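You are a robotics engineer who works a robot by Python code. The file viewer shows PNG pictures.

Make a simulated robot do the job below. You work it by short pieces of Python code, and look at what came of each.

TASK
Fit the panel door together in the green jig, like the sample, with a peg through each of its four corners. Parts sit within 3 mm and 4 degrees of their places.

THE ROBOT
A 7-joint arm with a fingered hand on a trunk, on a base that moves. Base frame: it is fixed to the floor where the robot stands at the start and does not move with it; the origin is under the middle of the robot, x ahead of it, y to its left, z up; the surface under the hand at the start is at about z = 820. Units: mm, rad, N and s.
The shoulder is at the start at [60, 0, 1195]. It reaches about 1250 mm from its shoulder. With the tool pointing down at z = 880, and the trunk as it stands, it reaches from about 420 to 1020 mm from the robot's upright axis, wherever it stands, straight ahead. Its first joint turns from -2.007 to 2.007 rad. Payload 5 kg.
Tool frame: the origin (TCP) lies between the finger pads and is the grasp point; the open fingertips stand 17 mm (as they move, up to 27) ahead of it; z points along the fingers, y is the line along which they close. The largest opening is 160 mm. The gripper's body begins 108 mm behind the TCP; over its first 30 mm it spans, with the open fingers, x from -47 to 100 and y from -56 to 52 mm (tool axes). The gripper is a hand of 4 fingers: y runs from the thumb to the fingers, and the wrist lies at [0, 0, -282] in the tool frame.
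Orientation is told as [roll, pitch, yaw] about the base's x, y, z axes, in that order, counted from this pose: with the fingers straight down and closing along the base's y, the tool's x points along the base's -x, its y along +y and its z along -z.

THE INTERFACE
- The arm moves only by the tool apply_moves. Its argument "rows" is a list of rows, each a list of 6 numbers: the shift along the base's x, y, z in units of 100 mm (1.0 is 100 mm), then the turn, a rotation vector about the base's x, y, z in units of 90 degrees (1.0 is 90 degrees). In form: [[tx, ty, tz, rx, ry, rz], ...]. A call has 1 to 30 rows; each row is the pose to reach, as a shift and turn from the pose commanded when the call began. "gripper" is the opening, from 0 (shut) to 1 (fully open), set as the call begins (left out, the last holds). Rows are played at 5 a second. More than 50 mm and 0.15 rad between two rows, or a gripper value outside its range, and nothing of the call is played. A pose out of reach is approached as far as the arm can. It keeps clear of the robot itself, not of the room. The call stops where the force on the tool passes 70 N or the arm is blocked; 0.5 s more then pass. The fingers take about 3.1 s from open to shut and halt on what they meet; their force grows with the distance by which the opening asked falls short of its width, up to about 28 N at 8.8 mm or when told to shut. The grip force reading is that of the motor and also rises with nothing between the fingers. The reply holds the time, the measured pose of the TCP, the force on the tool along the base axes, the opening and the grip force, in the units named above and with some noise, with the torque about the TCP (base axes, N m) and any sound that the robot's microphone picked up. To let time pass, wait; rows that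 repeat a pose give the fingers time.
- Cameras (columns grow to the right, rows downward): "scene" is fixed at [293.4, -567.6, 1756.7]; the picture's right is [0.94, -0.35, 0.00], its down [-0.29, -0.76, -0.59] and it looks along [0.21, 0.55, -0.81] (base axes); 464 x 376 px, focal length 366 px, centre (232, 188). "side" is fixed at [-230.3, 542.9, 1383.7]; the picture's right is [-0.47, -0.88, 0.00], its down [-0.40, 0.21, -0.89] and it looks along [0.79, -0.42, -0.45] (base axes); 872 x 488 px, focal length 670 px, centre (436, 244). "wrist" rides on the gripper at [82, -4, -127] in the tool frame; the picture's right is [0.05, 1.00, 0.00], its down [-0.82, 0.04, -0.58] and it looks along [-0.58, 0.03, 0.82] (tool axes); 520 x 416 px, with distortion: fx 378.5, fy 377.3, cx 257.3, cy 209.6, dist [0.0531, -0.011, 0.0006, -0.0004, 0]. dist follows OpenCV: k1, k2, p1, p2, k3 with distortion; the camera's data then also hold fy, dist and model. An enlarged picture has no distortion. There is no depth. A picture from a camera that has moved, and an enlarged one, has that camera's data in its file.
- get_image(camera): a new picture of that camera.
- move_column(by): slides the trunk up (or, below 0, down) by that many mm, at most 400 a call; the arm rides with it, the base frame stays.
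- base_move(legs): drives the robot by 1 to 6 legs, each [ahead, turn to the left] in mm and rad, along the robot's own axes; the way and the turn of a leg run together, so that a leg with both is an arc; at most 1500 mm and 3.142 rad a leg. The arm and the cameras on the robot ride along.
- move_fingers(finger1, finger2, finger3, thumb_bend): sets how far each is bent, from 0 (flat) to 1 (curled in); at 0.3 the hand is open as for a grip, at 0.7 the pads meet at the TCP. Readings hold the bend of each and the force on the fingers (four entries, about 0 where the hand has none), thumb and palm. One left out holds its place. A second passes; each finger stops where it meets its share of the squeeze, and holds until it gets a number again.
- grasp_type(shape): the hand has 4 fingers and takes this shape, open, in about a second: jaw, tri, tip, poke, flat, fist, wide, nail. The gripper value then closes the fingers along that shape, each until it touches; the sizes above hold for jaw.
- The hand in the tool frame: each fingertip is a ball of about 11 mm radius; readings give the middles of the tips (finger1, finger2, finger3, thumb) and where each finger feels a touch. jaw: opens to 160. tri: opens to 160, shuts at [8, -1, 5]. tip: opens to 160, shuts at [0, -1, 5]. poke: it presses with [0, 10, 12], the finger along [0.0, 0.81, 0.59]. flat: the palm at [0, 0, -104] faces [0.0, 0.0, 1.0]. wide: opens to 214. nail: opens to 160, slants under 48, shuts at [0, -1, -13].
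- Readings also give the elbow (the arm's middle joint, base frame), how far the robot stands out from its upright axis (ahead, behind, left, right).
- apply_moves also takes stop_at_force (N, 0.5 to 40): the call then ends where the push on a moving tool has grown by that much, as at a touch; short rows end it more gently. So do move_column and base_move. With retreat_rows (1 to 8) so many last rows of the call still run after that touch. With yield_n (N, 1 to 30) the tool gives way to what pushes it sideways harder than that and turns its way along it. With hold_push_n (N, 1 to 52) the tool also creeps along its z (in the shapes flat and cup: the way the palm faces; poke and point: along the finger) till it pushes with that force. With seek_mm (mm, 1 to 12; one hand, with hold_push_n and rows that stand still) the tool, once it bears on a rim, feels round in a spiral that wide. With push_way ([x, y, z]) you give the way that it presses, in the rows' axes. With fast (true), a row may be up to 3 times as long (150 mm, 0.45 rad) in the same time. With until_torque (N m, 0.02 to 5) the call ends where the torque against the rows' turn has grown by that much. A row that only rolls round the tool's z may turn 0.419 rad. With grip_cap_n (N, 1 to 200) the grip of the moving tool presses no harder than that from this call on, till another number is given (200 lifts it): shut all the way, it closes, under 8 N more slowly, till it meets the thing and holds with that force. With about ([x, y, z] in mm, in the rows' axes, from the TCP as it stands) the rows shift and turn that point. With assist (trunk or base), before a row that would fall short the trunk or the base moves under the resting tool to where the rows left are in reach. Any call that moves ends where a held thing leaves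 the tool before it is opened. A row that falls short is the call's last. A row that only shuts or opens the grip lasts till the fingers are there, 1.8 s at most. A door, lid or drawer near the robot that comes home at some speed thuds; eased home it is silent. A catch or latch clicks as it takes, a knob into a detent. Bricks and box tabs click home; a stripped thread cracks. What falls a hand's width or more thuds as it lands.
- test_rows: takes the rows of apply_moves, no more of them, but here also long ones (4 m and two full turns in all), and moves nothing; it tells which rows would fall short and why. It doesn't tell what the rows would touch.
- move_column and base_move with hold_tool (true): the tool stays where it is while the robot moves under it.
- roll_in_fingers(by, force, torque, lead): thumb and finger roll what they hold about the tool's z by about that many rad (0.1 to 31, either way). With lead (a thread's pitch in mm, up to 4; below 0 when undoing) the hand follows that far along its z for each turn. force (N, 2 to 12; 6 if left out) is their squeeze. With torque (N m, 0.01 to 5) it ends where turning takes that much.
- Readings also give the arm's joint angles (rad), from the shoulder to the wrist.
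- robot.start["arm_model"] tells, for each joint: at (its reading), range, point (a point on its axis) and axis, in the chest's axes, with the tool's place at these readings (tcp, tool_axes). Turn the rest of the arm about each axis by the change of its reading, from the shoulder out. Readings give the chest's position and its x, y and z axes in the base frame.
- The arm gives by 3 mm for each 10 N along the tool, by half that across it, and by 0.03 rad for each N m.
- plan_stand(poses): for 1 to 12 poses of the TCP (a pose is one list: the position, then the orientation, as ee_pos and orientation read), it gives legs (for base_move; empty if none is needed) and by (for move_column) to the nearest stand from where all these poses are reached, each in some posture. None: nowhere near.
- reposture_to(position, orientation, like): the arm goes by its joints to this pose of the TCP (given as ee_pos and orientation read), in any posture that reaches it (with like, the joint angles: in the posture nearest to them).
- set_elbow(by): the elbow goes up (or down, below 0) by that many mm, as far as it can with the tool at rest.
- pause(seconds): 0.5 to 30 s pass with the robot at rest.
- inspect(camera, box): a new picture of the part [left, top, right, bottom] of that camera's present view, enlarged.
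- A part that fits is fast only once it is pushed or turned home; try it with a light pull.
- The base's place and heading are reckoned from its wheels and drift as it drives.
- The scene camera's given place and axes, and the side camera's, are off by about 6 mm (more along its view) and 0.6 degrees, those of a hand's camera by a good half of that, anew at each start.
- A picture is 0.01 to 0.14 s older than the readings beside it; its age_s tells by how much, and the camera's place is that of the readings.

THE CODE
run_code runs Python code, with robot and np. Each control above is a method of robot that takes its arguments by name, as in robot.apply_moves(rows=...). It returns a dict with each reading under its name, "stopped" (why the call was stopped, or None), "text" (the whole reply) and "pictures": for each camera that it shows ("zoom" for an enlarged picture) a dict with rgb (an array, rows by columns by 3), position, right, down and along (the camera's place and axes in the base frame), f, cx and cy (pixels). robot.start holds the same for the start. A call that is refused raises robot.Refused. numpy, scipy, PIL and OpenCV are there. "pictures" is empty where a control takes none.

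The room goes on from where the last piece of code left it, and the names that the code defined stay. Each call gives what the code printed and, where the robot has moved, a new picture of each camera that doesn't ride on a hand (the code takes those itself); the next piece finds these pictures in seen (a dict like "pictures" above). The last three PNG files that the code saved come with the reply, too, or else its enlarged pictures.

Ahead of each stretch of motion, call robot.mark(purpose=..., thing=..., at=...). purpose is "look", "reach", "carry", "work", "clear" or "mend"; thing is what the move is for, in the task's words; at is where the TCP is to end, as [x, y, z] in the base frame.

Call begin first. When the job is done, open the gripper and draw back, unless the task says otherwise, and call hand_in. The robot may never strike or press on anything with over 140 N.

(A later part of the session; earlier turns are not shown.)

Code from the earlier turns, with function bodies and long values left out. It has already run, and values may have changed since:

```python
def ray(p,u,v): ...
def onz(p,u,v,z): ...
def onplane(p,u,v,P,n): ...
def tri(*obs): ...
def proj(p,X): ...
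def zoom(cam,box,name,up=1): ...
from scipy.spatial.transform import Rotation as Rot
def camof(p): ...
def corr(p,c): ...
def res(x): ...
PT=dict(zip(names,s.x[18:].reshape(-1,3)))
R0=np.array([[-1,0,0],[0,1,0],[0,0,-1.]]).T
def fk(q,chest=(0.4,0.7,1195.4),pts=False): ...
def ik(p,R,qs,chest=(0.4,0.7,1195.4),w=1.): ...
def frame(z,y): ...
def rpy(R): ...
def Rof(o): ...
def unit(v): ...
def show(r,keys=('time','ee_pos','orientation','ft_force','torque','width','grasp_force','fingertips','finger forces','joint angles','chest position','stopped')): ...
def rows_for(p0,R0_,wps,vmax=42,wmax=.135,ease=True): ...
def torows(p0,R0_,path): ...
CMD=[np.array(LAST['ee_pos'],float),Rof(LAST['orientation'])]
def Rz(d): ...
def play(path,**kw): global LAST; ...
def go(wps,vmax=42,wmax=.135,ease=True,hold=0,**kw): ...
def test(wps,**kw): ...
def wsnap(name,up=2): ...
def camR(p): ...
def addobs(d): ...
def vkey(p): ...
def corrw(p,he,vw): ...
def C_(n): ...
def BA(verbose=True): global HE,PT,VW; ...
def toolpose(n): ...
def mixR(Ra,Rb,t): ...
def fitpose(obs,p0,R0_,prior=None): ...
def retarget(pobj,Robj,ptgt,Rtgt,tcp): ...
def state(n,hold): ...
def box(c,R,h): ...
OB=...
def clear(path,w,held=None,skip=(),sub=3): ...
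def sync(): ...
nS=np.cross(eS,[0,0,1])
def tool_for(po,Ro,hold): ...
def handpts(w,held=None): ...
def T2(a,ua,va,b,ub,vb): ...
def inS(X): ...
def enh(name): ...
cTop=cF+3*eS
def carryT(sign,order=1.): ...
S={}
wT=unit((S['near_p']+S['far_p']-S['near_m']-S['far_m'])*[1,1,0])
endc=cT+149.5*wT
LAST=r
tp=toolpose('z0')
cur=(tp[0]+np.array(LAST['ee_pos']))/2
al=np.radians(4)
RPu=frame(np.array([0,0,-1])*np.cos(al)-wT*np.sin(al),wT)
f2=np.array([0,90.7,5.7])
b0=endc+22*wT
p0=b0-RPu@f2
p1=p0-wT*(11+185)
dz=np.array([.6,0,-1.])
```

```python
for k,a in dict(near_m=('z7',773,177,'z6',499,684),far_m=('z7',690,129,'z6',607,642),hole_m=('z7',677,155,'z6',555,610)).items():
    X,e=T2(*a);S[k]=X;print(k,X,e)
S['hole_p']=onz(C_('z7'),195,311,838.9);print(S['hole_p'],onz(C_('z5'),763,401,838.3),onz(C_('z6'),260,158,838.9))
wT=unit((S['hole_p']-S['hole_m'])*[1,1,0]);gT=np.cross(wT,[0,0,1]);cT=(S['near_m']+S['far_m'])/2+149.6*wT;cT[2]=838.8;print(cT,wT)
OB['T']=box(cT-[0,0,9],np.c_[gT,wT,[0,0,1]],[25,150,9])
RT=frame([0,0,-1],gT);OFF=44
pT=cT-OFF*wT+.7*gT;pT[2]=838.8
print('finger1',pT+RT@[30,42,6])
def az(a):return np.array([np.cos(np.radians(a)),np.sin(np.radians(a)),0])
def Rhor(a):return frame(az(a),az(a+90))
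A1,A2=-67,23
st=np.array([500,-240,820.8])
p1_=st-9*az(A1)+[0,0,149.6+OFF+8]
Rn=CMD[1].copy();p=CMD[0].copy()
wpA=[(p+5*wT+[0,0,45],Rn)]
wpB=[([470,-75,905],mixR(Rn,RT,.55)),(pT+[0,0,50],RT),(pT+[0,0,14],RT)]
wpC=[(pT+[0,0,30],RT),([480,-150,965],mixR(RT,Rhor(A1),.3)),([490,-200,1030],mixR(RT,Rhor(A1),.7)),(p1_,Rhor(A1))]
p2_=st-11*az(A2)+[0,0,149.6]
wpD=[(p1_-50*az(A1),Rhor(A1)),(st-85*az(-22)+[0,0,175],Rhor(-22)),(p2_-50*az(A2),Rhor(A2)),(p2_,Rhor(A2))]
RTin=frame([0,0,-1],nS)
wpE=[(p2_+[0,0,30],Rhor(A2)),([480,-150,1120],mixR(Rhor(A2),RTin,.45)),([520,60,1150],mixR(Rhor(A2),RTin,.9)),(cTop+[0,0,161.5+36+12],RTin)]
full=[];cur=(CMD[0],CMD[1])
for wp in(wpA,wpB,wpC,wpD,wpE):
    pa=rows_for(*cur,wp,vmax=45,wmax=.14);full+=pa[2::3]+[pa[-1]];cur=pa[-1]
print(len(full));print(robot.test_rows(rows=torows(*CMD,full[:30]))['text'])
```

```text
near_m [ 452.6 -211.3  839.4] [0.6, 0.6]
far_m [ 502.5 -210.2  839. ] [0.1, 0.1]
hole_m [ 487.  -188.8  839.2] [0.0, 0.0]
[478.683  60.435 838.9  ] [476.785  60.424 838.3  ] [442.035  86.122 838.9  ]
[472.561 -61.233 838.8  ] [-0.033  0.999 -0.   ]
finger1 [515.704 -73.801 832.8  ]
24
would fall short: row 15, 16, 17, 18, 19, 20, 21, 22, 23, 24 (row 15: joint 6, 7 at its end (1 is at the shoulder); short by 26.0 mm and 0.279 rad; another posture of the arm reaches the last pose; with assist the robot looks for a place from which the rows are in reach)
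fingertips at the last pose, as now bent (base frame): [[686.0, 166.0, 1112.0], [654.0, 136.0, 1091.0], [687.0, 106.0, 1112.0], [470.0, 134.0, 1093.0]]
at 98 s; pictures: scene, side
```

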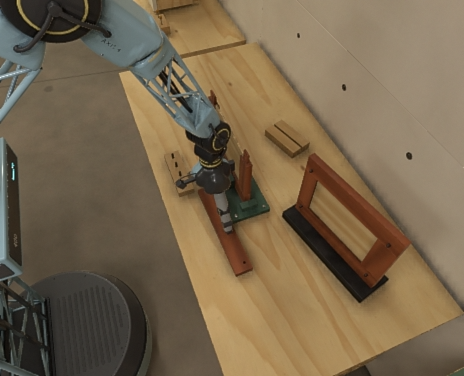

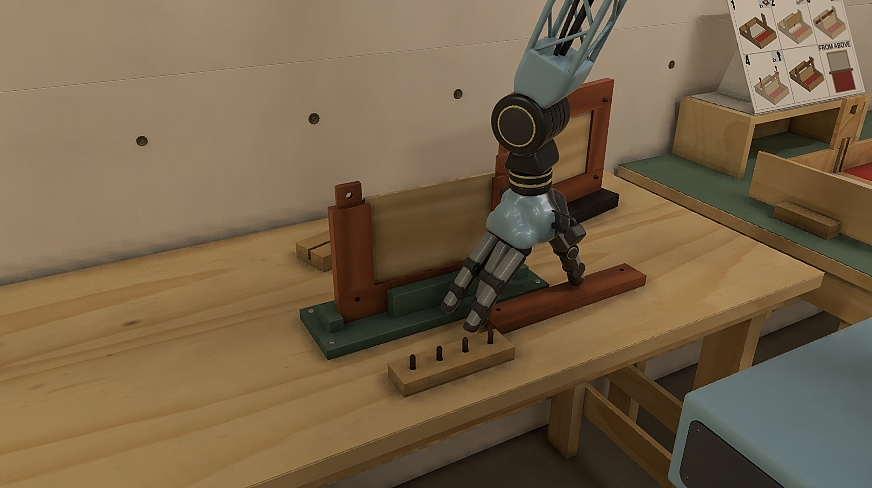

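```python
def Rpy(a,pitch):  # camera-down family: tool down at pitch 0, level toward azimuth a at pitch 90
    return Rz(a)@Rot.from_euler('y',-pitch,degrees=True).as_matrix()@R0
assert np.allclose(Rpy(-67,90),Rhor(-67))
yT=np.degrees(rpy(RT)[2])
def chain(st,A1,mid,back=45):
    A2=A1+90;p1_=st-9*az(A1)+[0,0,149.6+OFF+8]
    def L(t,z):q=pT*(1-t)+p1_*t;q[2]=z;return q
    wpC=[(pT+[0,0,30],RT)]+[(L(t,z),Rpy(a,pi)) for t,z,a,pi in mid]+[(p1_,Rhor(A1))]
    p2_=st-11*az(A2)+[0,0,149.6]
    wpD=[(p1_-back*az(A1),Rhor(A1)),(st-70*az(A1+45)+[0,0,175],Rhor(A1+45)),(p2_-back*az(A2),Rhor(A2)),(p2_,Rhor(A2))]
    wpE=[(p2_+[0,0,30],Rhor(A2)),([500,-190,1120],mixR(Rhor(A2),RTin,.45)),([520,40,1150],mixR(Rhor(A2),RTin,.9)),(cTop+[0,0,161.5+36+12],RTin)]
    return wpC,wpD,wpE
def testchain(wps,step=3):
    full=[];cur=(CMD[0],CMD[1]);ends=[]
    for wp in wps:
        pa=rows_for(*cur,wp,vmax=45,wmax=.14);sub=pa[step-1::step]
        if len(pa)%step:sub=sub+[pa[-1]]
        full+=sub;cur=pa[-1];ends.append(len(full))
    return ends,robot.test_rows(rows=torows(*CMD,full[:30]))['text'].split('\n')[0][:170]
for stx in([560,-290],[590,-330]):
  for A1 in(-68,-55):
    for nm,mid in[('direct',[(.3,965,yT+7,27),(.7,1030,A1-7,63)]),('radial',[(.4,980,-45,30),(.8,1030,-35,65)]),('far',[(.5,980,-25,25),(.9,1030,-25,65)])]:
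        print(stx,A1,nm,testchain((wpA,wpB)+chain(np.array(stx+[820.8]),A1,mid)))
```

```text
[560, -290] -68 direct ([1, 6, 11, 16, 23], 'would fall short: row 15, 16, 17, 18, 19, 20, 21, 22, 23 (row 15: joint 6, 7 at its end (1 is at the shoulder); short by 10.0 mm and 0.122 rad; another posture of the arm')
[560, -290] -68 radial ([1, 6, 12, 17, 24], 'every row is in reach')
[560, -290] -68 far ([1, 6, 13, 18, 25], 'every row is in reach')
[560, -290] -55 direct ([1, 6, 11, 16, 23], "would fall short: row 15, 16, 17, 18, 19 (row 15: the arm would meet the robot's body; short by 29.0 mm and 0.367 rad; another posture of the arm reaches the last pose; w")
[560, -290] -55 radial ([1, 6, 12, 17, 24], 'every row is in reach')
[560, -290] -55 far ([1, 6, 13, 18, 25], 'every row is in reach')
[590, -330] -68 direct ([1, 6, 11, 16, 23], 'would fall short: row 15, 16, 17, 18, 19, 20, 21, 22, 23 (row 15: joint 6, 7 at its end (1 is at the shoulder); short by 5.0 mm and 0.07 rad; another posture of the arm r')
[590, -330] -68 radial ([1, 6, 12, 17, 24], 'every row is in reach')
[590, -330] -68 far ([1, 6, 13, 18, 25], 'every row is in reach')
[590, -330] -55 direct ([1, 6, 11, 16, 23], "would fall short: row 15, 16, 17, 18, 19 (row 15: the arm would meet the robot's body; short by 24.0 mm and 0.297 rad; another posture of the arm reaches the last pose; w")
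[590, -330] -55 radial ([1, 6, 12, 17, 24], 'every row is in reach')
[590, -330] -55 far ([1, 6, 13, 18, 25], 'every row is in reach')
at 98 s; pictures: scene, side
```

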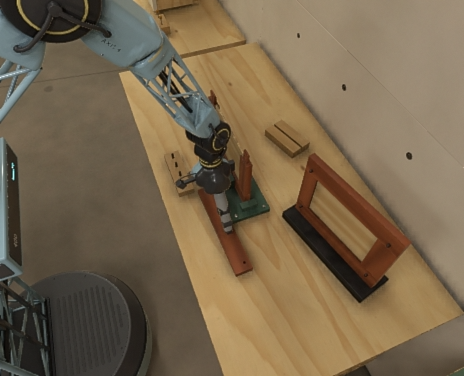

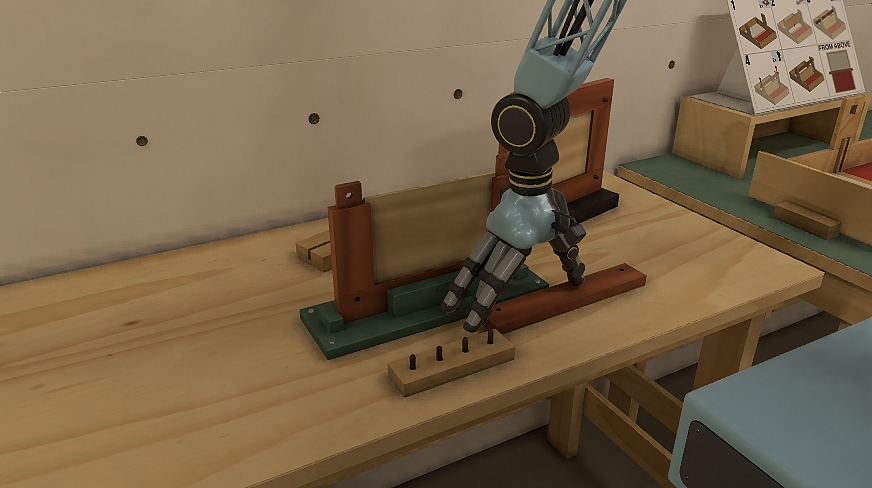

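```python
robot.mark(purpose='mend',thing='fallen top stile: grip it again',at=[float(x) for x in pT])
r=go(wpA,vmax=25)
r=robot.grasp_type(shape='jaw');LAST=r;show(r)
path=rows_for(*CMD,wpB,vmax=30,wmax=.12);clear(path[:8],160,skip=('table',));print('narrow');clear(path,75,skip=('table',));print(len(path))
```

```text
time: 98.7; ee_pos: [470.8, 12.2, 897.1]; orientation: [-0.076, -0.002, 0.052]; ft_force: [0.0, 0.4, -0.3]; torque: [0.01, 0.01, -0.02]; width: 159.5; grasp_force: 0.0; fingertips: [[30.0, 123.8, -15.0], [-0.2, 91.5, 5.9], [-29.7, 123.8, -14.5], [0.1, -92.6, 3.9]]; finger forces: [0.0, 0.1, 0.0, 0.0, 0.0, 0.0]; joint angles: [0.136, 0.668, 0.243, 2.016, -0.464, 0.517, -1.161]; chest position: [-173.0, 0.4, 1198.9]; stopped: None
time: 99.6; ee_pos: [471.0, 12.0, 896.8]; orientation: [-0.076, 0.0, 0.052]; ft_force: [-0.4, 0.1, 1.0]; torque: [-0.04, -0.01, 0.0]; width: 159.4; grasp_force: 0.1; fingertips: [[30.3, 92.0, 6.1], [0.0, 89.7, 5.8], [-30.2, 92.0, 6.7], [0.1, -92.6, 3.9]]; finger forces: [0.0, 0.1, 0.0, 0.1, 0.0, 0.0]; joint angles: [0.136, 0.67, 0.243, 2.014, -0.464, 0.518, -1.161]; chest position: [-173.0, 0.3, 1198.9]; stopped: None
   jigbase (36.7, 1, [-30.0, 91.0, 6.0]) [36.7, 38.3, 41.0, 43.1, 44.3, 45.4, 46.2, 46.4]
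   stile (-1.4, 7, [-30.0, 91.0, 6.0]) [40.1, 30.9, 22.5, 15.0, 7.9, 2.2, -1.4, 0.5]
   jaws (11.5, 4, [-30.0, 91.0, 6.0]) [23.3, 17.0, 12.6, 11.5, 16.7, 26.2, 33.9, 35.6]
   pegblock (32.6, 1, [30.0, 91.0, 6.0]) [32.6, 35.8, 43.1, 53.3, 65.4, 78.8, 92.9, 107.3]
   pegs (27.6, 1, [30.0, 91.0, 6.0]) [27.6, 36.4, 50.7, 65.8, 81.3, 97.1, 113.0, 128.6]
   panel (-13.0, 6, [-30.0, 115.0, -52.0]) [26.1, 29.3, 17.6, 6.6, -3.7, -13.0, -11.5, -1.3]
   railB (-24.7, 7, [-30.0, 115.0, -52.0]) [13.4, 13.8, 15.0, 12.4, -1.4, -19.1, -24.7, -21.8]
   T (36.5, 1, [0.0, 91.0, 6.0]) [36.5, 37.3, 39.7, 41.6, 43.0, 44.1, 45.1, 47.3]
narrow
   jigbase (8.9, 16, [30.0, 48.0, 6.0]) [39.5, 41.2, 43.6, 45.5, 46.8, 47.8, 48.4, 48.6, 48.6, 48.2, 46.0, 43.4, 40.8, 38.1, 21.3, 8.9]
   stile (25.8, 6, [-30.0, 54.0, -3.0]) [41.3, 37.1, 33.2, 29.8, 26.8, 25.8, 27.6, 33.7, 40.4, 42.7, 41.1, 40.9, 42.6, 46.1, 45.8, 42.8]
   jaws (24.6, 2, [-30.0, 48.0, 6.0]) [25.3, 24.6, 28.6, 37.9, 49.5, 59.6, 66.5, 69.1, 72.4, 77.5, 84.4, 92.2, 99.9, 107.2, 110.2, 108.4]
   panel (13.1, 5, [-30.0, 81.0, -52.0]) [26.1, 29.5, 26.1, 18.7, 13.1, 13.3, 21.7, 31.2, 37.0, 37.0, 40.7, 48.4, 58.4, 68.9, 76.5, 78.1]
   railB (-3.4, 7, [-30.0, 81.0, -52.0]) [13.4, 13.8, 15.0, 12.9, 6.0, 0.0, -3.4, -0.3, 9.5, 12.3, 12.1, 13.7, 21.5, 31.7, 39.5, 41.1]
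   T (13.2, 16, [0.0, -48.0, 6.0]) [38.3, 40.1, 42.3, 44.0, 45.2, 46.1, 46.6, 47.0, 47.2, 46.5, 45.5, 44.2, 42.5, 39.9, 23.6, 13.2]
16
at 100 s; pictures: scene, side
```

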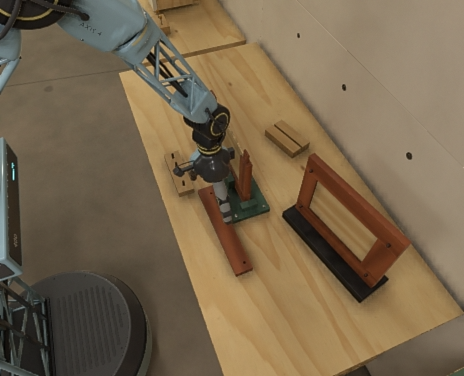

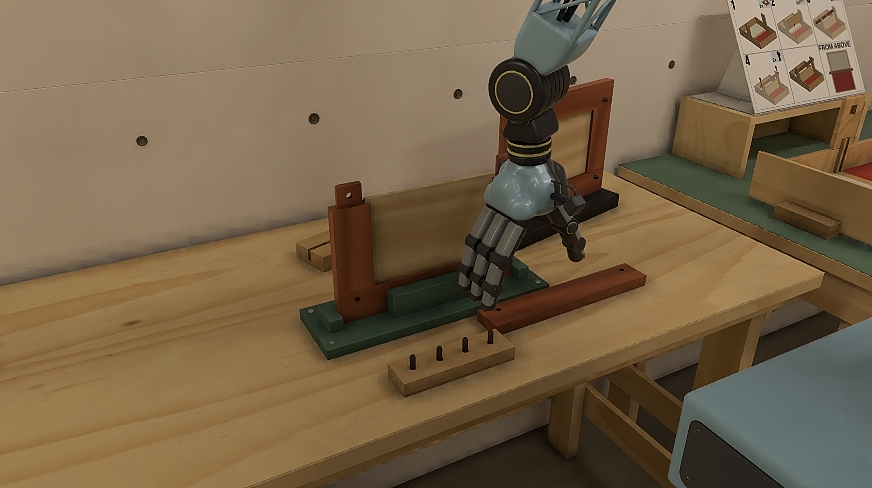

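```python
Rn=CMD[1].copy()
wpB=[([440,-70,905],mixR(Rn,RT,.15)),([445,-125,905],mixR(Rn,RT,.6)),(pT+[-2,-2,48],RT),(pT+[0,0,14],RT)]
path=rows_for(*CMD,wpB,vmax=30,wmax=.12);clear(path[:9],160,skip=('table',));print('narrow');clear(path,70,skip=('table',));print(len(path))
print(robot.test_rows(rows=torows(*CMD,path))['text'])
```

```text
jigbase (37.2, 1, [-30.0, 91.0, 6.0]) [37.2, 41.0, 46.3, 47.6, 46.1, 46.0, 46.3, 46.8, 47.0]
   stile (35.2, 7, [-30.0, 103.0, -13.0]) [46.2, 51.5, 57.7, 53.9, 44.6, 36.7, 35.2, 37.3, 44.2]
   jaws (28.5, 1, [-30.0, 91.0, 6.0]) [28.5, 34.4, 41.7, 49.5, 54.3, 62.4, 72.7, 78.8, 80.5]
   pegblock (32.3, 1, [30.0, 91.0, 6.0]) [32.3, 37.4, 54.0, 70.1, 81.2, 93.0, 106.3, 120.0, 133.3]
   pegs (27.1, 1, [30.0, 91.0, 6.0]) [27.1, 38.3, 58.1, 75.1, 89.0, 104.3, 120.6, 137.1, 152.8]
   panel (28.2, 1, [-52.0, 0.0, -150.0]) [28.2, 43.7, 56.9, 49.6, 38.7, 35.9, 37.9, 47.8, 52.8]
   railB (13.8, 7, [-30.0, 115.0, -52.0]) [15.8, 25.6, 42.9, 43.7, 31.8, 20.6, 13.8, 14.6, 23.5]
   T (36.1, 1, [0.0, 91.0, 6.0]) [36.1, 37.9, 41.3, 43.3, 44.0, 44.1, 44.6, 45.1, 45.6]
narrow
   jigbase (9.0, 17, [30.0, 46.0, 6.0]) [40.1, 44.2, 50.7, 54.1, 52.7, 52.6, 55.5, 61.5, 64.4, 65.2, 60.0, 53.7, 47.7, 42.5, 37.8, 21.5, 9.0]
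   jaws (28.6, 1, [-30.0, 46.0, 6.0]) [28.6, 40.1, 62.2, 78.4, 89.4, 100.8, 111.7, 117.7, 119.2, 120.4, 119.6, 116.9, 114.7, 113.6, 113.6, 111.0, 108.4]
   panel (28.2, 1, [-52.0, 0.0, -150.0]) [28.2, 43.7, 60.6, 61.9, 61.9, 65.1, 73.0, 83.5, 88.7, 86.3, 82.0, 77.7, 75.0, 74.8, 76.2, 78.9, 78.4]
   railB (15.8, 1, [-52.0, 0.0, -150.0]) [15.8, 25.6, 42.9, 52.4, 45.0, 42.9, 44.0, 50.2, 58.9, 59.2, 51.9, 44.6, 39.5, 38.4, 39.2, 41.8, 41.3]
   T (10.8, 17, [0.0, -46.0, 6.0]) [38.5, 41.0, 44.2, 46.1, 46.6, 46.8, 47.1, 47.0, 47.1, 47.4, 47.1, 45.6, 42.8, 39.5, 36.5, 22.2, 10.8]
17
every row is in reach
fingertips at the last pose, as now bent (base frame): [[565.0, -72.0, 847.0], [564.0, -102.0, 847.0], [567.0, -132.0, 847.0], [381.0, -108.0, 849.0]]
at 100 s; pictures: scene, side
```

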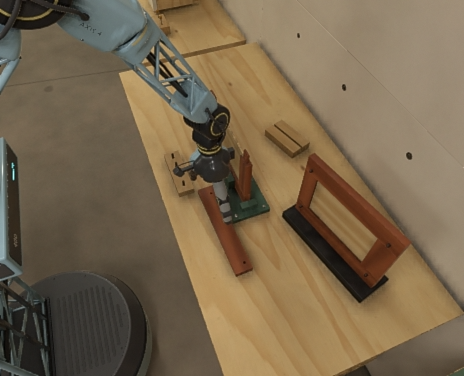

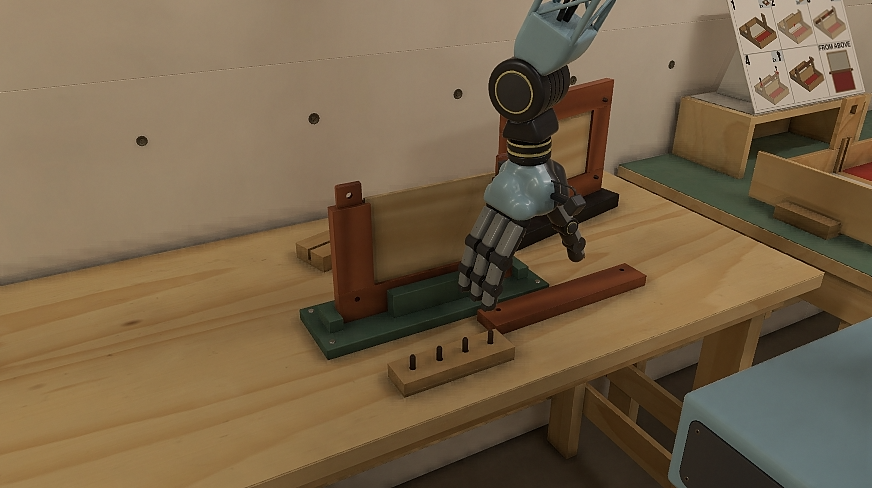

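```python
r=play(path,gripper=.39)
wsnap('A0')
tp=toolpose('A0');d=(tp[0]+np.array(LAST['ee_pos']))/2-CMD[0];print(d,Rot.from_matrix(tp[1]@RT.T).as_rotvec())
```

```text
time: 103.5; ee_pos: [473.8, -105.3, 854.0]; orientation: [-0.002, -0.003, -1.534]; ft_force: [1.4, 0.4, 0.2]; torque: [-0.02, 0.0, -0.01]; width: 62.6; grasp_force: 0.2; fingertips: [[30.4, 41.3, 5.6], [0.2, 42.4, 5.6], [-30.4, 41.0, 6.3], [0.0, -43.9, 3.9]]; finger forces: [0.1, 0.1, 0.0, 0.0, 0.1, 0.1]; joint angles: [0.136, 0.74, -0.045, 1.976, 0.065, 0.429, -0.267]; chest position: [-173.2, 0.4, 1198.9]; stopped: None
[-0.407  0.274  0.795] [-0.003  0.003  0.001]
at 103 s; pictures: scene, side, A0.png
```

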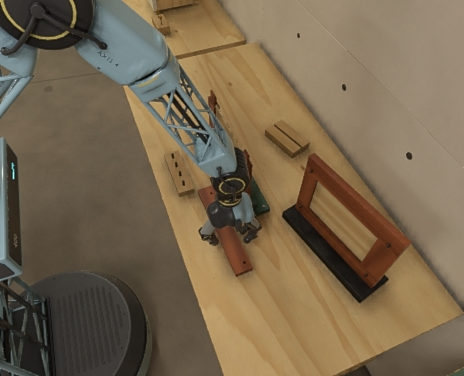

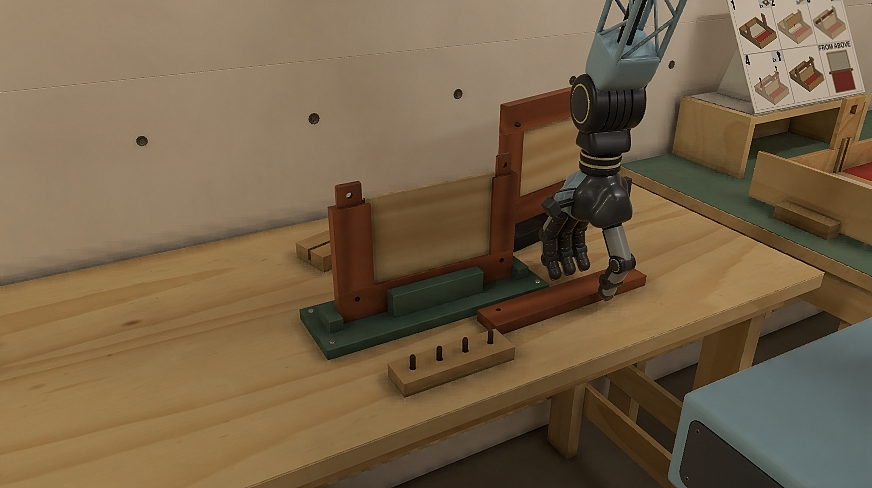

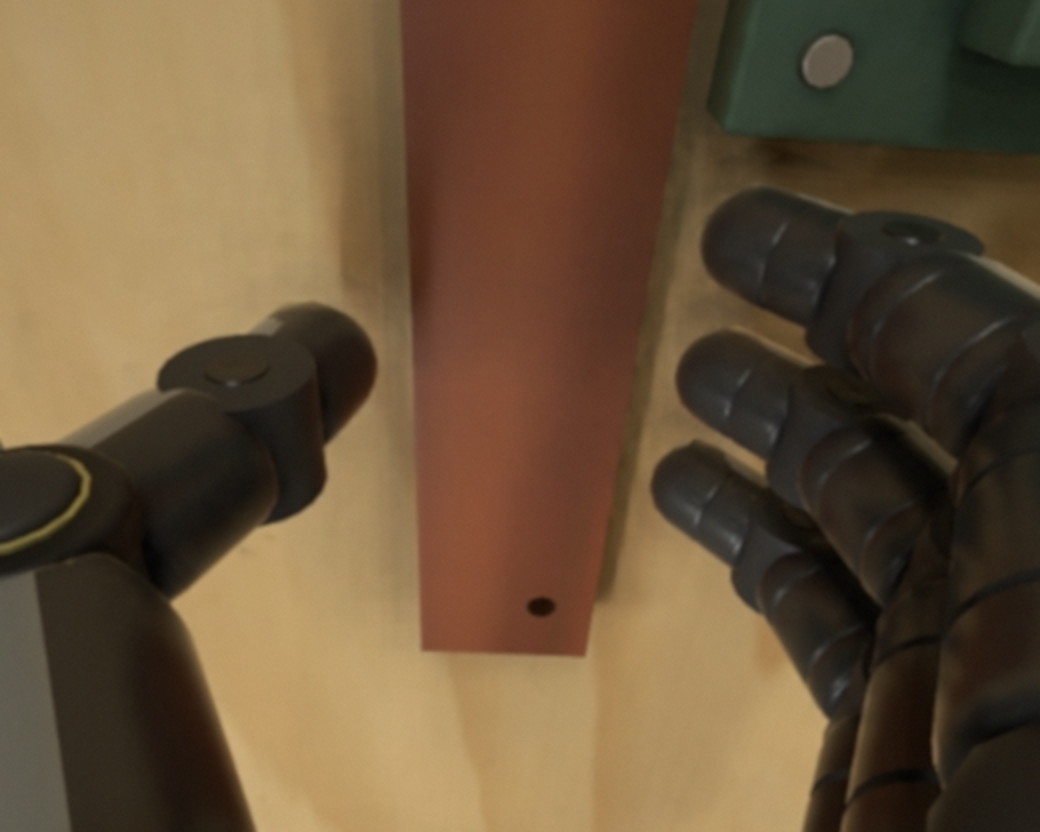

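```python
for u,v in[(421,651),(585,656),(541,607),(400,0),(696,0)]:
    X=onz(C_('A0'),u,v,838.3)-cT;print(round(X@wT,1),round(X@gT,1))
p=pT.copy();p[2]=837.3
r=go([(p+[0,0,4],RT),(p,RT)],vmax=4,ease=False,stop_at_force=3)
r=go([(CMD[0],CMD[1])],gripper=.15)
print([l for l in r['text'].split('\n') if l.startswith('touch')])
wsnap('A1')
```

```text
-149.7 -24.7
-149.3 24.6
-128.1 9.8
22.5 -24.8
25.0 24.5
time: 105.1; ee_pos: [475.0, -105.0, 838.1]; orientation: [0.0, -0.003, -1.534]; ft_force: [-0.5, -0.1, 0.8]; torque: [0.02, 0.0, 0.01]; width: 62.6; grasp_force: 0.1; fingertips: [[30.4, 41.3, 5.6], [-0.5, 40.6, 5.9], [-30.4, 41.0, 6.3], [0.0, -43.9, 3.9]]; finger forces: [0.5, 0.3, 0.0, 0.0, 0.0, 0.0]; joint angles: [0.138, 0.768, -0.04, 1.972, 0.066, 0.403, -0.269]; chest position: [-173.0, 0.3, 1198.9]; stopped: stopped in row 4: the force on the tool changed by as much as was asked; the commanded pose now lies on the row's line, as far along as the tool got
time: 106.4; ee_pos: [475.0, -105.0, 838.1]; orientation: [-0.001, -0.003, -1.533]; ft_force: [0.3, -0.1, 0.7]; torque: [-0.01, -0.09, 0.04]; width: 44.9; grasp_force: 28.2; fingertips: [[30.0, 32.0, 7.2], [0.5, 32.1, 5.9], [-29.7, 32.0, 5.7], [-0.1, -33.3, 3.7]]; finger forces: [10.2, 9.9, 9.3, 0.0, 26.9, 0.0]; joint angles: [0.14, 0.768, -0.04, 1.972, 0.066, 0.401, -0.269]; chest position: [-173.0, 0.3, 1198.9]; stopped: None
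['touch: [[30.8, 25.8, 6.4], [0.0, 24.7, 4.6], [-30.2, 24.4, 5.1], [-0.1, -24.7, 2.9]]']
at 106 s; pictures: scene, side, A1.png
```

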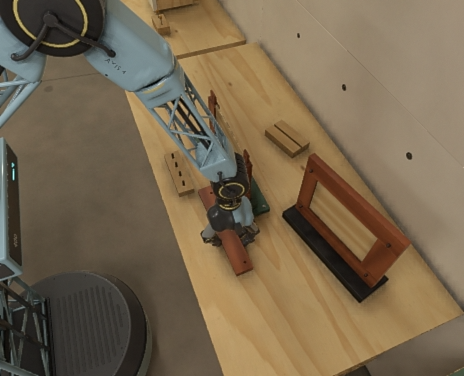

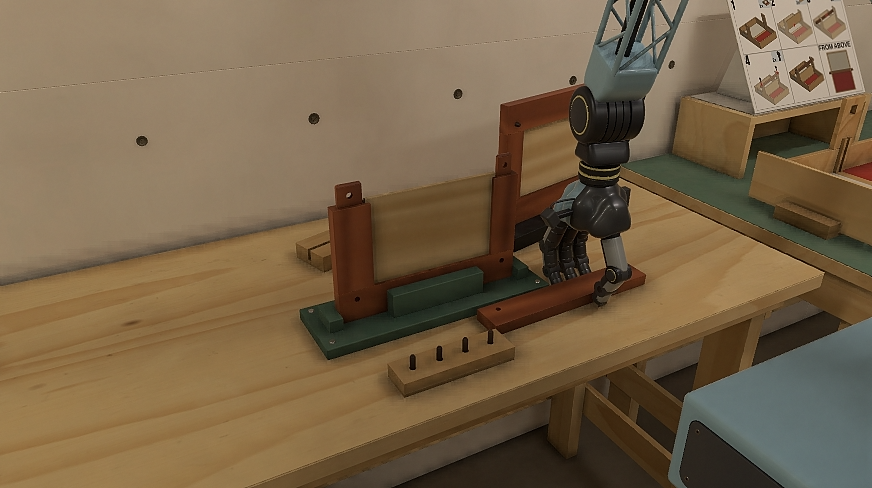

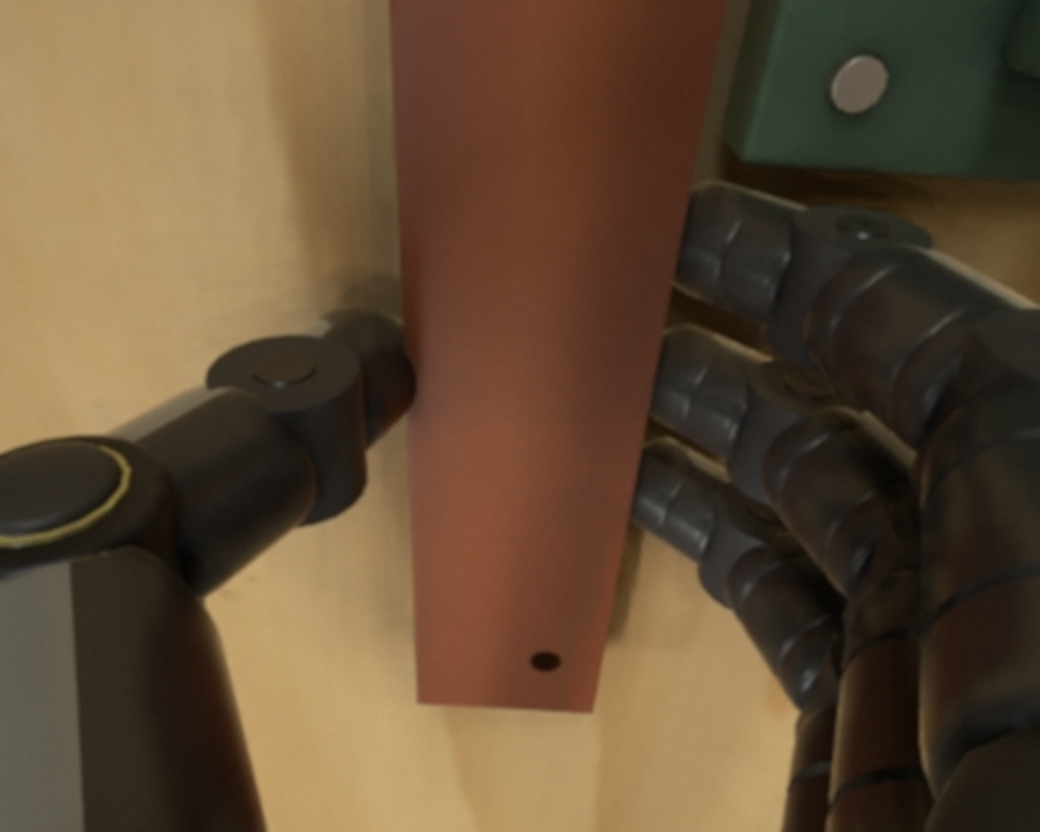

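```python
st=np.array([560,-290,820.8]);A1=-62;A2=A1+90
p1_=st-8.5*az(A1)+[0,0,149.6+OFF+7]
def LL(t,pitch,m=22):
    q=pT*(1-t)+p1_*t;q[2]=820.8+194*np.sin(np.radians(pitch))+18*np.cos(np.radians(pitch))+m;return q
wpC=[(pT+[-1,-2,22],RT),(LL(.35,15,32),Rpy(-65,15)),(LL(.65,38),Rpy(-38,38)),(LL(.9,65),Rpy(-36,65)),(LL(1,83,14),Rpy(-52,83)),(p1_,Rhor(A1))]
heldT=[[x,y-.7,9,10] for x in list(range(-96,185,20)) for y in(-15,15)]
CMD[0]=np.array([474.8,-105,838.3]);CMD[1]=RT
pathC=rows_for(*CMD,wpC,vmax=28,wmax=.1);clear(pathC,45,heldT,skip=('T',));print(len(pathC))
_,wpD,wpE=chain(st,A1,[])
print(robot.test_rows(rows=torows(*CMD,pathC))['text'])
print(testchain((wpC,wpD,wpE),2))
```

```text
table (3.3, 1, [-96.0, -16.0, 9.0]) [3.3, 17.5, 27.2, 30.6, 31.9, 32.5, 32.0, 30.1, 28.0, 26.1, 24.9, 24.7, 23.5, 23.5, 24.6, 26.4, 25.3, 21.6, 18.7, 16.6, 15.2, 13.4, 8.9, 6.4]
   jigbase (7.4, 1, [30.0, 34.0, 6.0]) [7.4, 14.7, 26.8, 34.7, 39.8, 44.2, 49.6, 55.0, 60.0, 67.0, 74.7, 84.9, 94.6, 100.3, 108.3, 120.7, 135.4, 149.4, 161.7, 171.1, 159.3, 147.3, 134.4, 128.4]
   pegblock (13.3, 1, [184.0, -16.0, 9.0]) [13.3, 13.6, 22.1, 38.6, 54.5, 72.1, 90.0, 107.1, 124.8, 143.3, 162.7, 183.3, 204.0, 223.2, 243.2, 264.5, 285.6, 287.3, 264.1, 240.6, 216.7, 193.2, 169.0, 156.9]
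24
every row is in reach
fingertips at the last pose, as now bent (base frame): [[586.0, -272.0, 991.0], [586.0, -272.0, 1021.0], [586.0, -272.0, 1051.0], [527.0, -302.0, 1021.0]]
([9, 17, 27], 'every row is in reach')
at 106 s; pictures: scene, side
```

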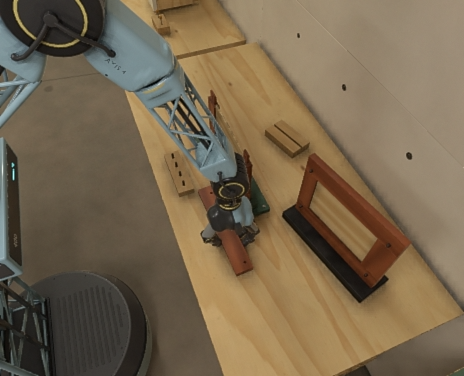

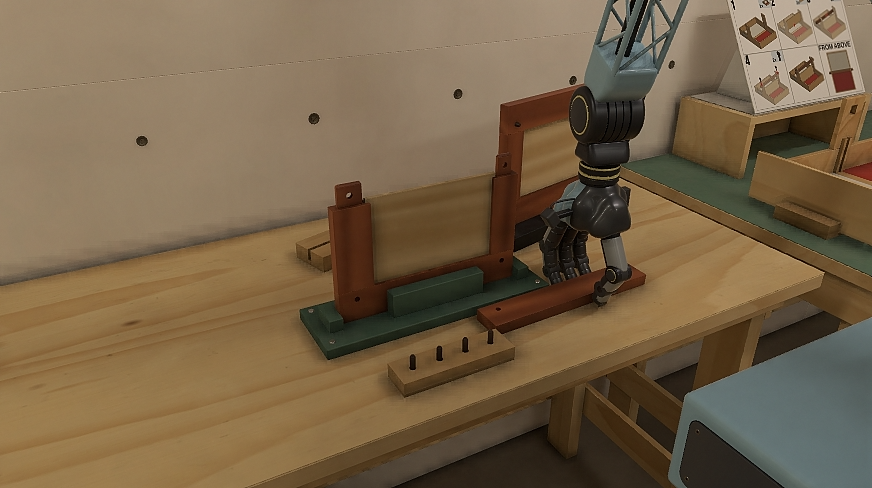

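```python
robot.mark(purpose='carry',thing='top stile: stand it on end to grip it across its faces',at=[float(x) for x in p1_])
r=play(pathC)
wsnap('B0')
```

```text
time: 112.0; ee_pos: [554.2, -280.6, 1020.7]; orientation: [-2.79, -1.568, 1.707]; ft_force: [0.7, -1.2, -1.4]; torque: [0.01, -0.01, 0.01]; width: 44.6; grasp_force: 28.5; fingertips: [[30.0, 32.0, 7.2], [0.5, 32.1, 5.9], [-29.7, 32.0, 5.7], [-0.1, -33.3, 3.7]]; finger forces: [9.0, 9.1, 9.3, 0.0, 25.8, 0.1]; joint angles: [-0.953, 1.787, -1.328, 2.065, 1.274, -0.129, -0.972]; chest position: [-173.0, 0.4, 1198.5]; stopped: None
at 112 s; pictures: scene, side, B0.png
```

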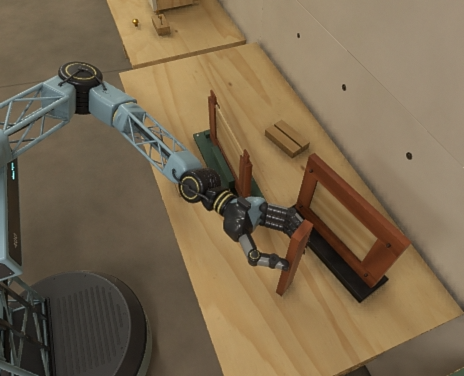

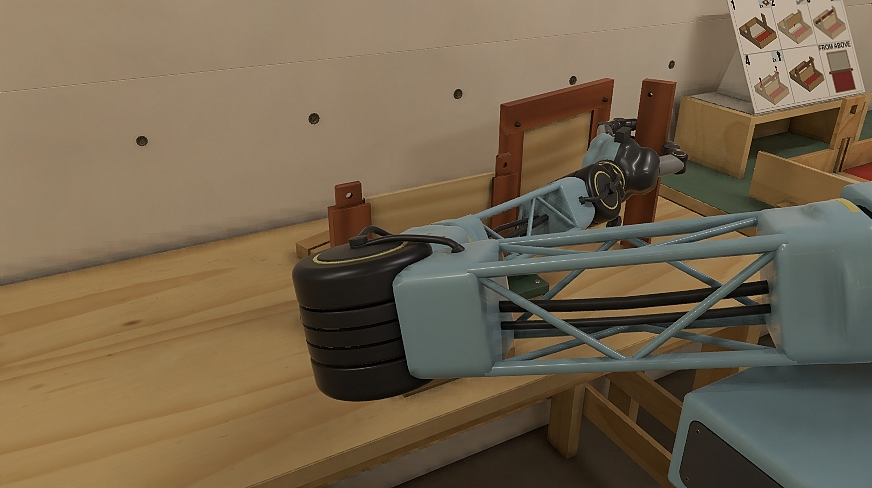

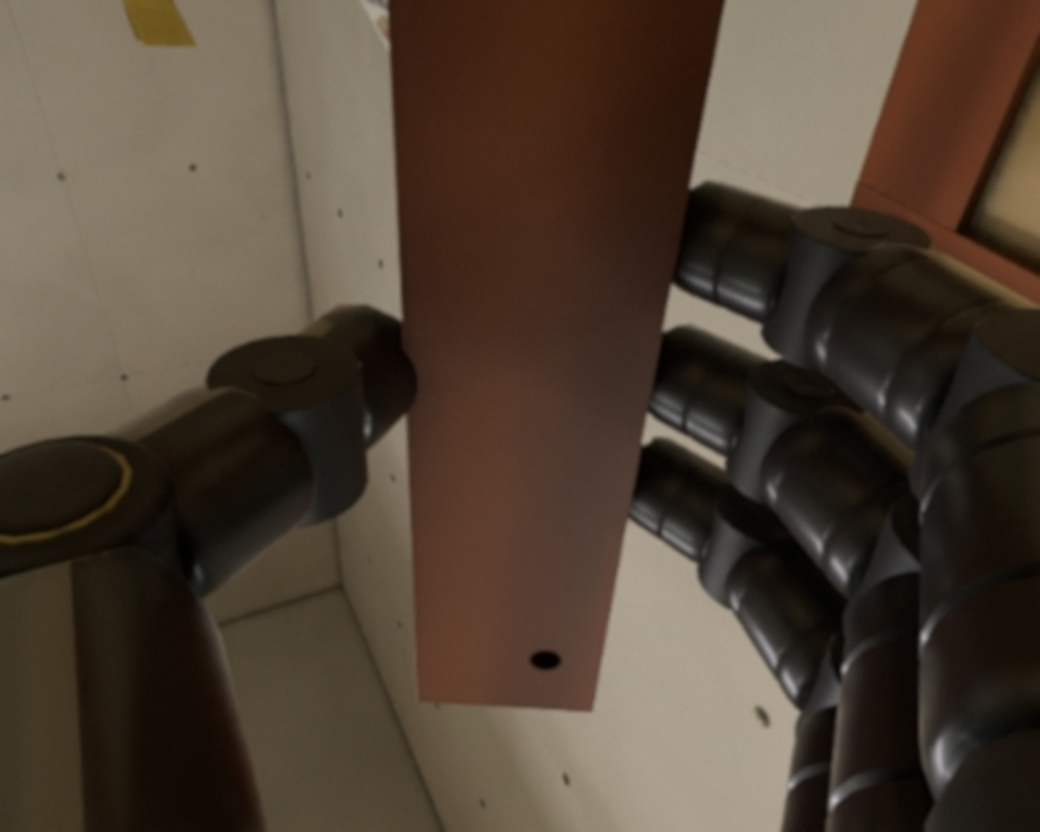

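```python
print(LAST['elbow'])
zoom('scene',[262,212,328,302],'B1',2)
zoom('side',[615,70,705,120],'B2')
zoom('side',[590,205,680,260],'B3')
```

```text
[206.3, 367.2, 1081.0]
at 112 s; pictures: B1.png, B2.png, B3.png
```

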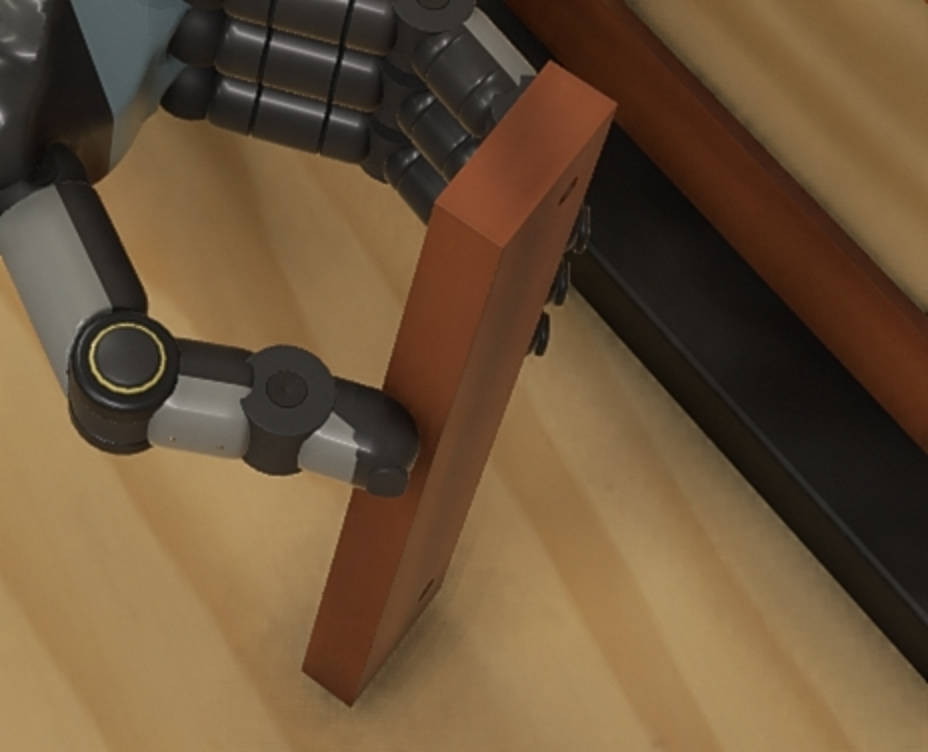

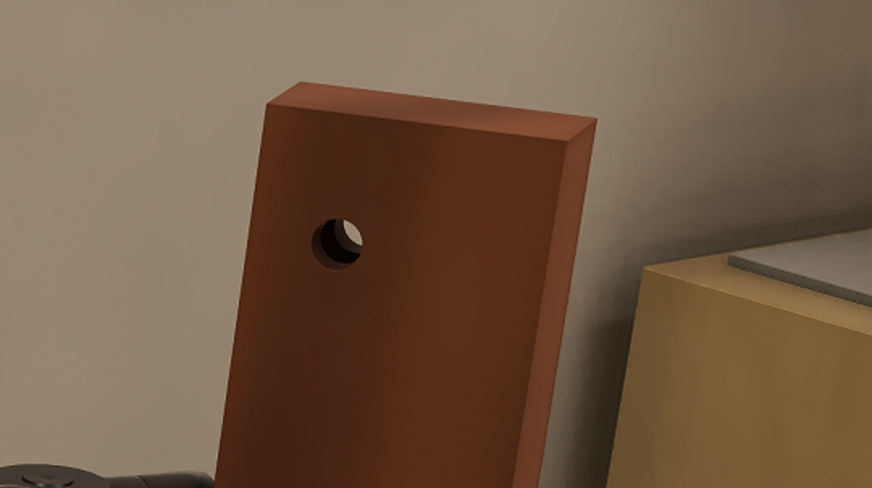

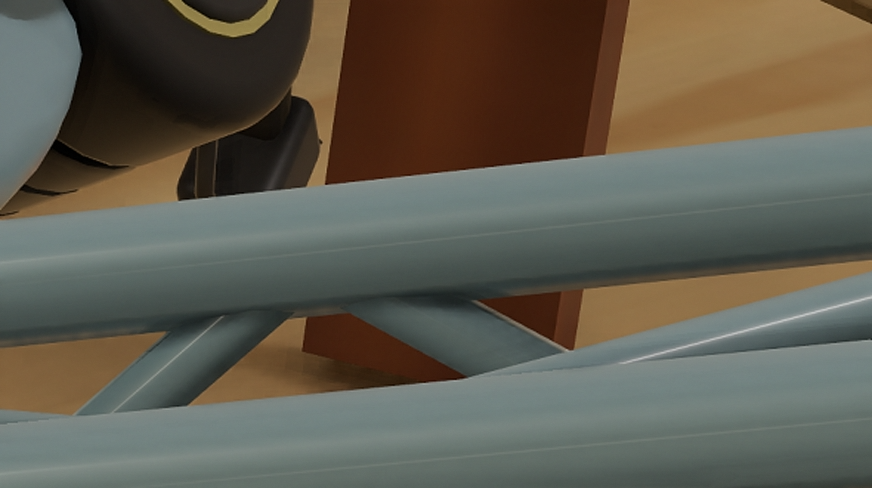

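```python
t_,g_,L_=9.2,24.8,149.6
ob=[('B2',266,104,(-t_,g_,L_)),('B1',551,60,(-t_,g_,L_)),('B2',301,81,(t_,g_,L_)),('B1',617,104,(t_,g_,L_)),('B2',568,141,(-t_,-g_,L_)),('B1',436,202,(-t_,-g_,L_)),('B2',597,119,(t_,-g_,L_)),('B1',502,248,(t_,-g_,L_)),
('B3',303,351,(-t_,g_,-L_)),('B1',302,670,(-t_,-g_,-L_)),('B1',352,707,(t_,-g_,-L_)),('B1',441,587,(t_,g_,-L_))]
RV=Rz(A1)
pv,Rv=fitpose(ob,st+[0,0,157],RV)
print(pv,Rot.from_matrix(RV.T@Rv).as_rotvec(),'bottom',pv+Rv@[0,0,-L_])
print('tool',Rot.from_matrix(RV.T@toolpose('B0')[1]@Rhor(A1).T@RV).as_rotvec(),Rot.from_matrix(RV.T@Rof(LAST['orientation'])@Rhor(A1).T@RV).as_rotvec())
```

```text
res [[1.0, -1.1], [-0.7, 2.6], [-1.3, 0.7], [-1.0, 0.7], [-1.8, -0.6], [-0.7, 1.7], [-1.2, -0.8], [0.0, 0.5], [-1.0, -1.7], [0.4, 0.3], [-0.9, 0.1], [-0.8, 1.2]]
[ 559.673 -286.29   977.919] [-0.002 -0.001  0.031] bottom [ 559.442 -286.557  828.32 ]
tool [ 0.     0.001 -0.002] [-0.001 -0.003 -0.001]
at 112 s; pictures: none, as the robot has not moved
```

```python
r=go([(CMD[0]+[0,0,-5],CMD[1]),(CMD[0]+[0,0,-10.5],CMD[1])],vmax=1.6,ease=False,stop_at_force=3)
zoom('scene',[262,212,328,302],'B4',2)
zoom('side',[615,70,705,120],'B5')
```

```text
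time: 113.7; ee_pos: [554.5, -282.3, 1011.6]; orientation: [-2.816, -1.568, 1.728]; ft_force: [-0.4, 0.2, 0.7]; torque: [0.02, 0.0, -0.02]; width: 44.6; grasp_force: 28.0; fingertips: [[30.0, 32.0, 7.2], [0.5, 32.1, 5.9], [-29.7, 32.0, 5.7], [-0.1, -33.3, 3.7]]; finger forces: [9.0, 9.1, 9.1, 0.0, 26.1, 0.0]; joint angles: [-0.942, 1.77, -1.297, 2.056, 1.361, -0.166, -1.061]; chest position: [-173.1, 1.0, 1199.3]; stopped: None
at 114 s; pictures: scene, side, B4.png, B5.png
```

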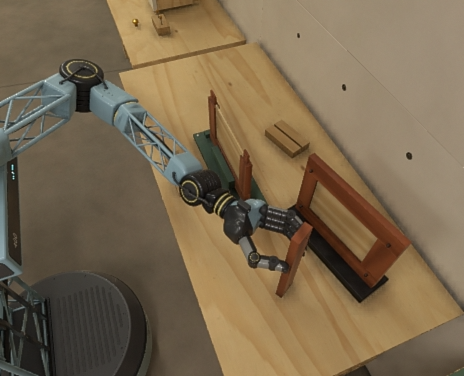

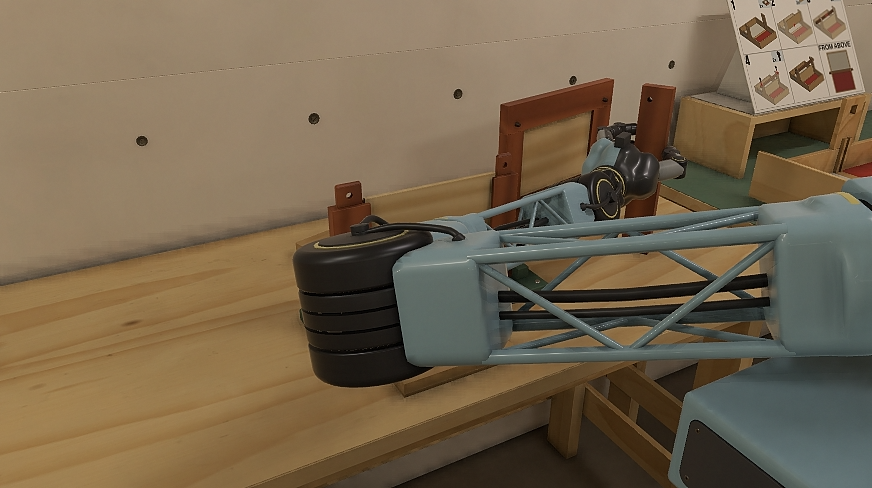

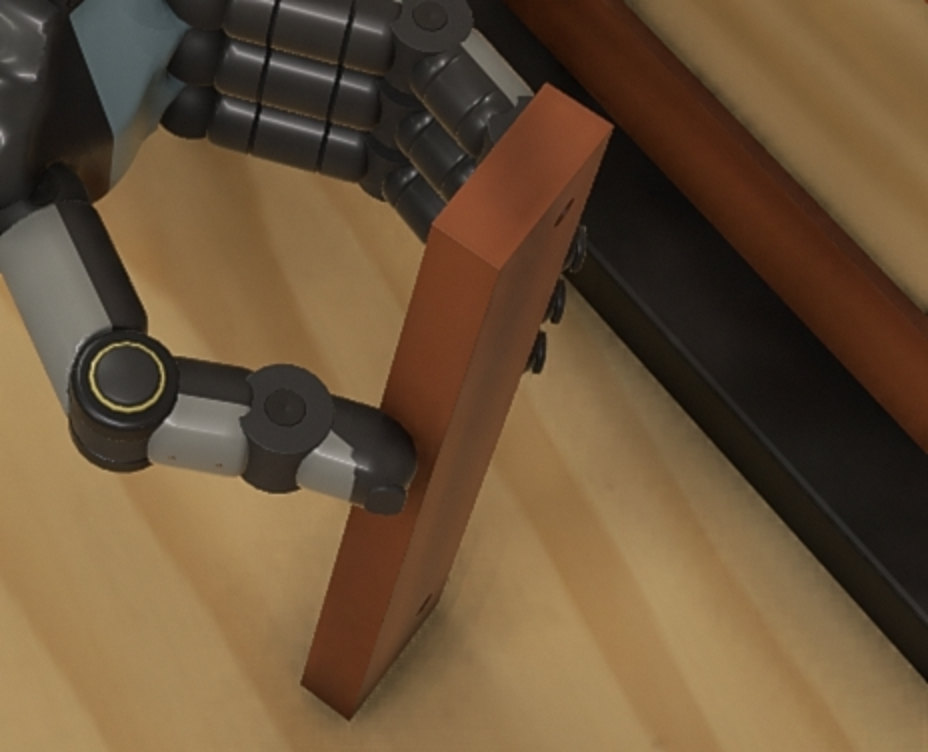

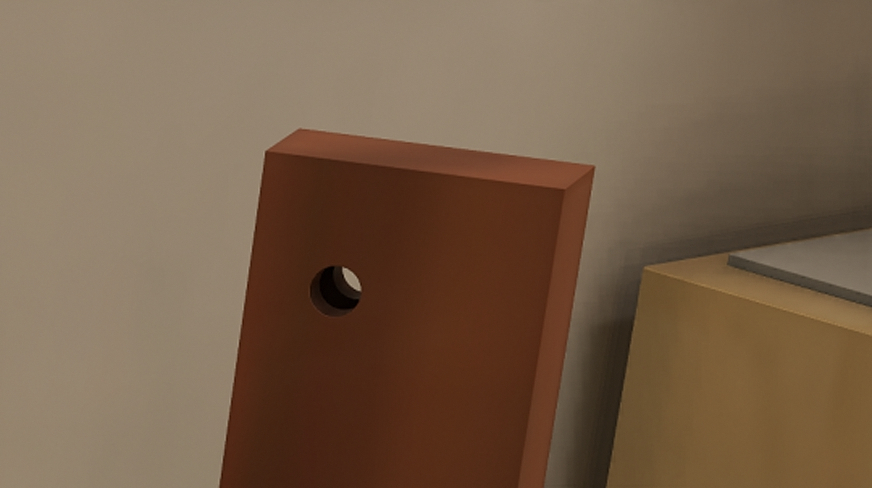

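```python
ob=[('B5',265,151,(-t_,g_,L_)),('B4',546,84,(-t_,g_,L_)),('B5',299,128,(t_,g_,L_)),('B4',613,126,(t_,g_,L_)),('B5',566,189,(-t_,-g_,L_)),('B4',432,225,(-t_,-g_,L_)),('B5',595,166,(t_,-g_,L_)),('B4',498,270,(t_,-g_,L_)),
('B4',300,684,(-t_,-g_,-L_)),('B4',349,720,(t_,-g_,-L_)),('B4',438,600,(t_,g_,-L_))]
pv,Rv=fitpose(ob,st+[0,0,150],RV)
print(pv,Rot.from_matrix(RV.T@Rv).as_rotvec(),'bottom',pv+Rv@[0,0,-L_])
```

```text
res [[1.8, -0.6], [0.1, 0.3], [0.1, 0.6], [-1.7, 0.2], [-1.0, -0.3], [0.3, 0.2], [-0.8, -0.0], [0.5, -0.2], [0.6, -0.8], [0.1, -0.2], [-0.5, 1.1]]
[ 559.447 -287.462  969.846] [-0.002 -0.     0.033] bottom [ 559.202 -287.662  820.247]
at 114 s; pictures: none, as the robot has not moved
```

```python
robot.mark(purpose='clear',thing='top stile, standing on end',at=[float(x) for x in CMD[0]-45*az(A1)])
r=go([(CMD[0],CMD[1])],gripper=.40)
A1s=A1+np.degrees(.033);A2=A1s+90;st=np.array([pv[0],pv[1],820.5])
OB['T']=box(pv,Rv,[9.2,25,150])
tl2=np.radians(2.6)
# regrip: tool z along the groove direction, turned so that the line between the tips is square to the faces
def Rreg(a):return frame(az(a)*np.cos(tl2)+az(a+90)*np.sin(tl2),az(a+90))
RG=Rreg(A2)
gT2=np.array([0,-1,5.])
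pG=pv-10*az(A2)-RG@gT2
p=CMD[0].copy()
wpD=[(p-42*az(A1),CMD[1]),(st-88*az(A1+22)+[0,0,185],Rhor(A1+22)),(st-98*az(A1+48)+[0,0,170],Rhor(A1+48)),(st-92*az(A1+75)+[0,0,155],Rhor(A1+75)),(pG-52*RG[:,2],RG)]
pathD=rows_for(*CMD,wpD,vmax=25,wmax=.1);clear(pathD,64);print(len(pathD))
print(robot.test_rows(rows=torows(*CMD,pathD+[(pG,RG)]))['text'])
zoom('scene',[262,212,328,302],'B6',2)
```

```text
time: 115.0; ee_pos: [555.1, -282.3, 1010.2]; orientation: [-2.555, -1.568, 1.469]; ft_force: [0.2, -0.2, -0.4]; torque: [0.0, -0.03, 0.01]; width: 63.8; grasp_force: 0.1; fingertips: [[29.5, 41.9, 5.8], [0.2, 42.1, 6.1], [-30.0, 41.6, 6.0], [-0.6, -45.1, 5.3]]; finger forces: [0.0, 0.1, 0.0, 0.1, 0.1, 0.0]; joint angles: [-0.942, 1.772, -1.297, 2.056, 1.363, -0.164, -1.061]; chest position: [-173.0, 1.0, 1199.3]; stopped: None
   T (6.7, 1, [-30.0, 43.0, 6.0]) [6.7, 11.2, 26.2, 37.3, 45.9, 53.0, 57.7, 60.4, 62.5, 64.0, 64.0, 62.1, 61.6, 61.7, 61.0, 59.0, 54.3, 47.3, 40.6, 37.9]
20
every row is in reach
fingertips at the last pose, as now bent (base frame): [[527.0, -255.0, 940.0], [527.0, -255.0, 970.0], [527.0, -255.0, 1000.0], [572.0, -330.0, 970.0]]
at 115 s; pictures: scene, side, B6.png
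```

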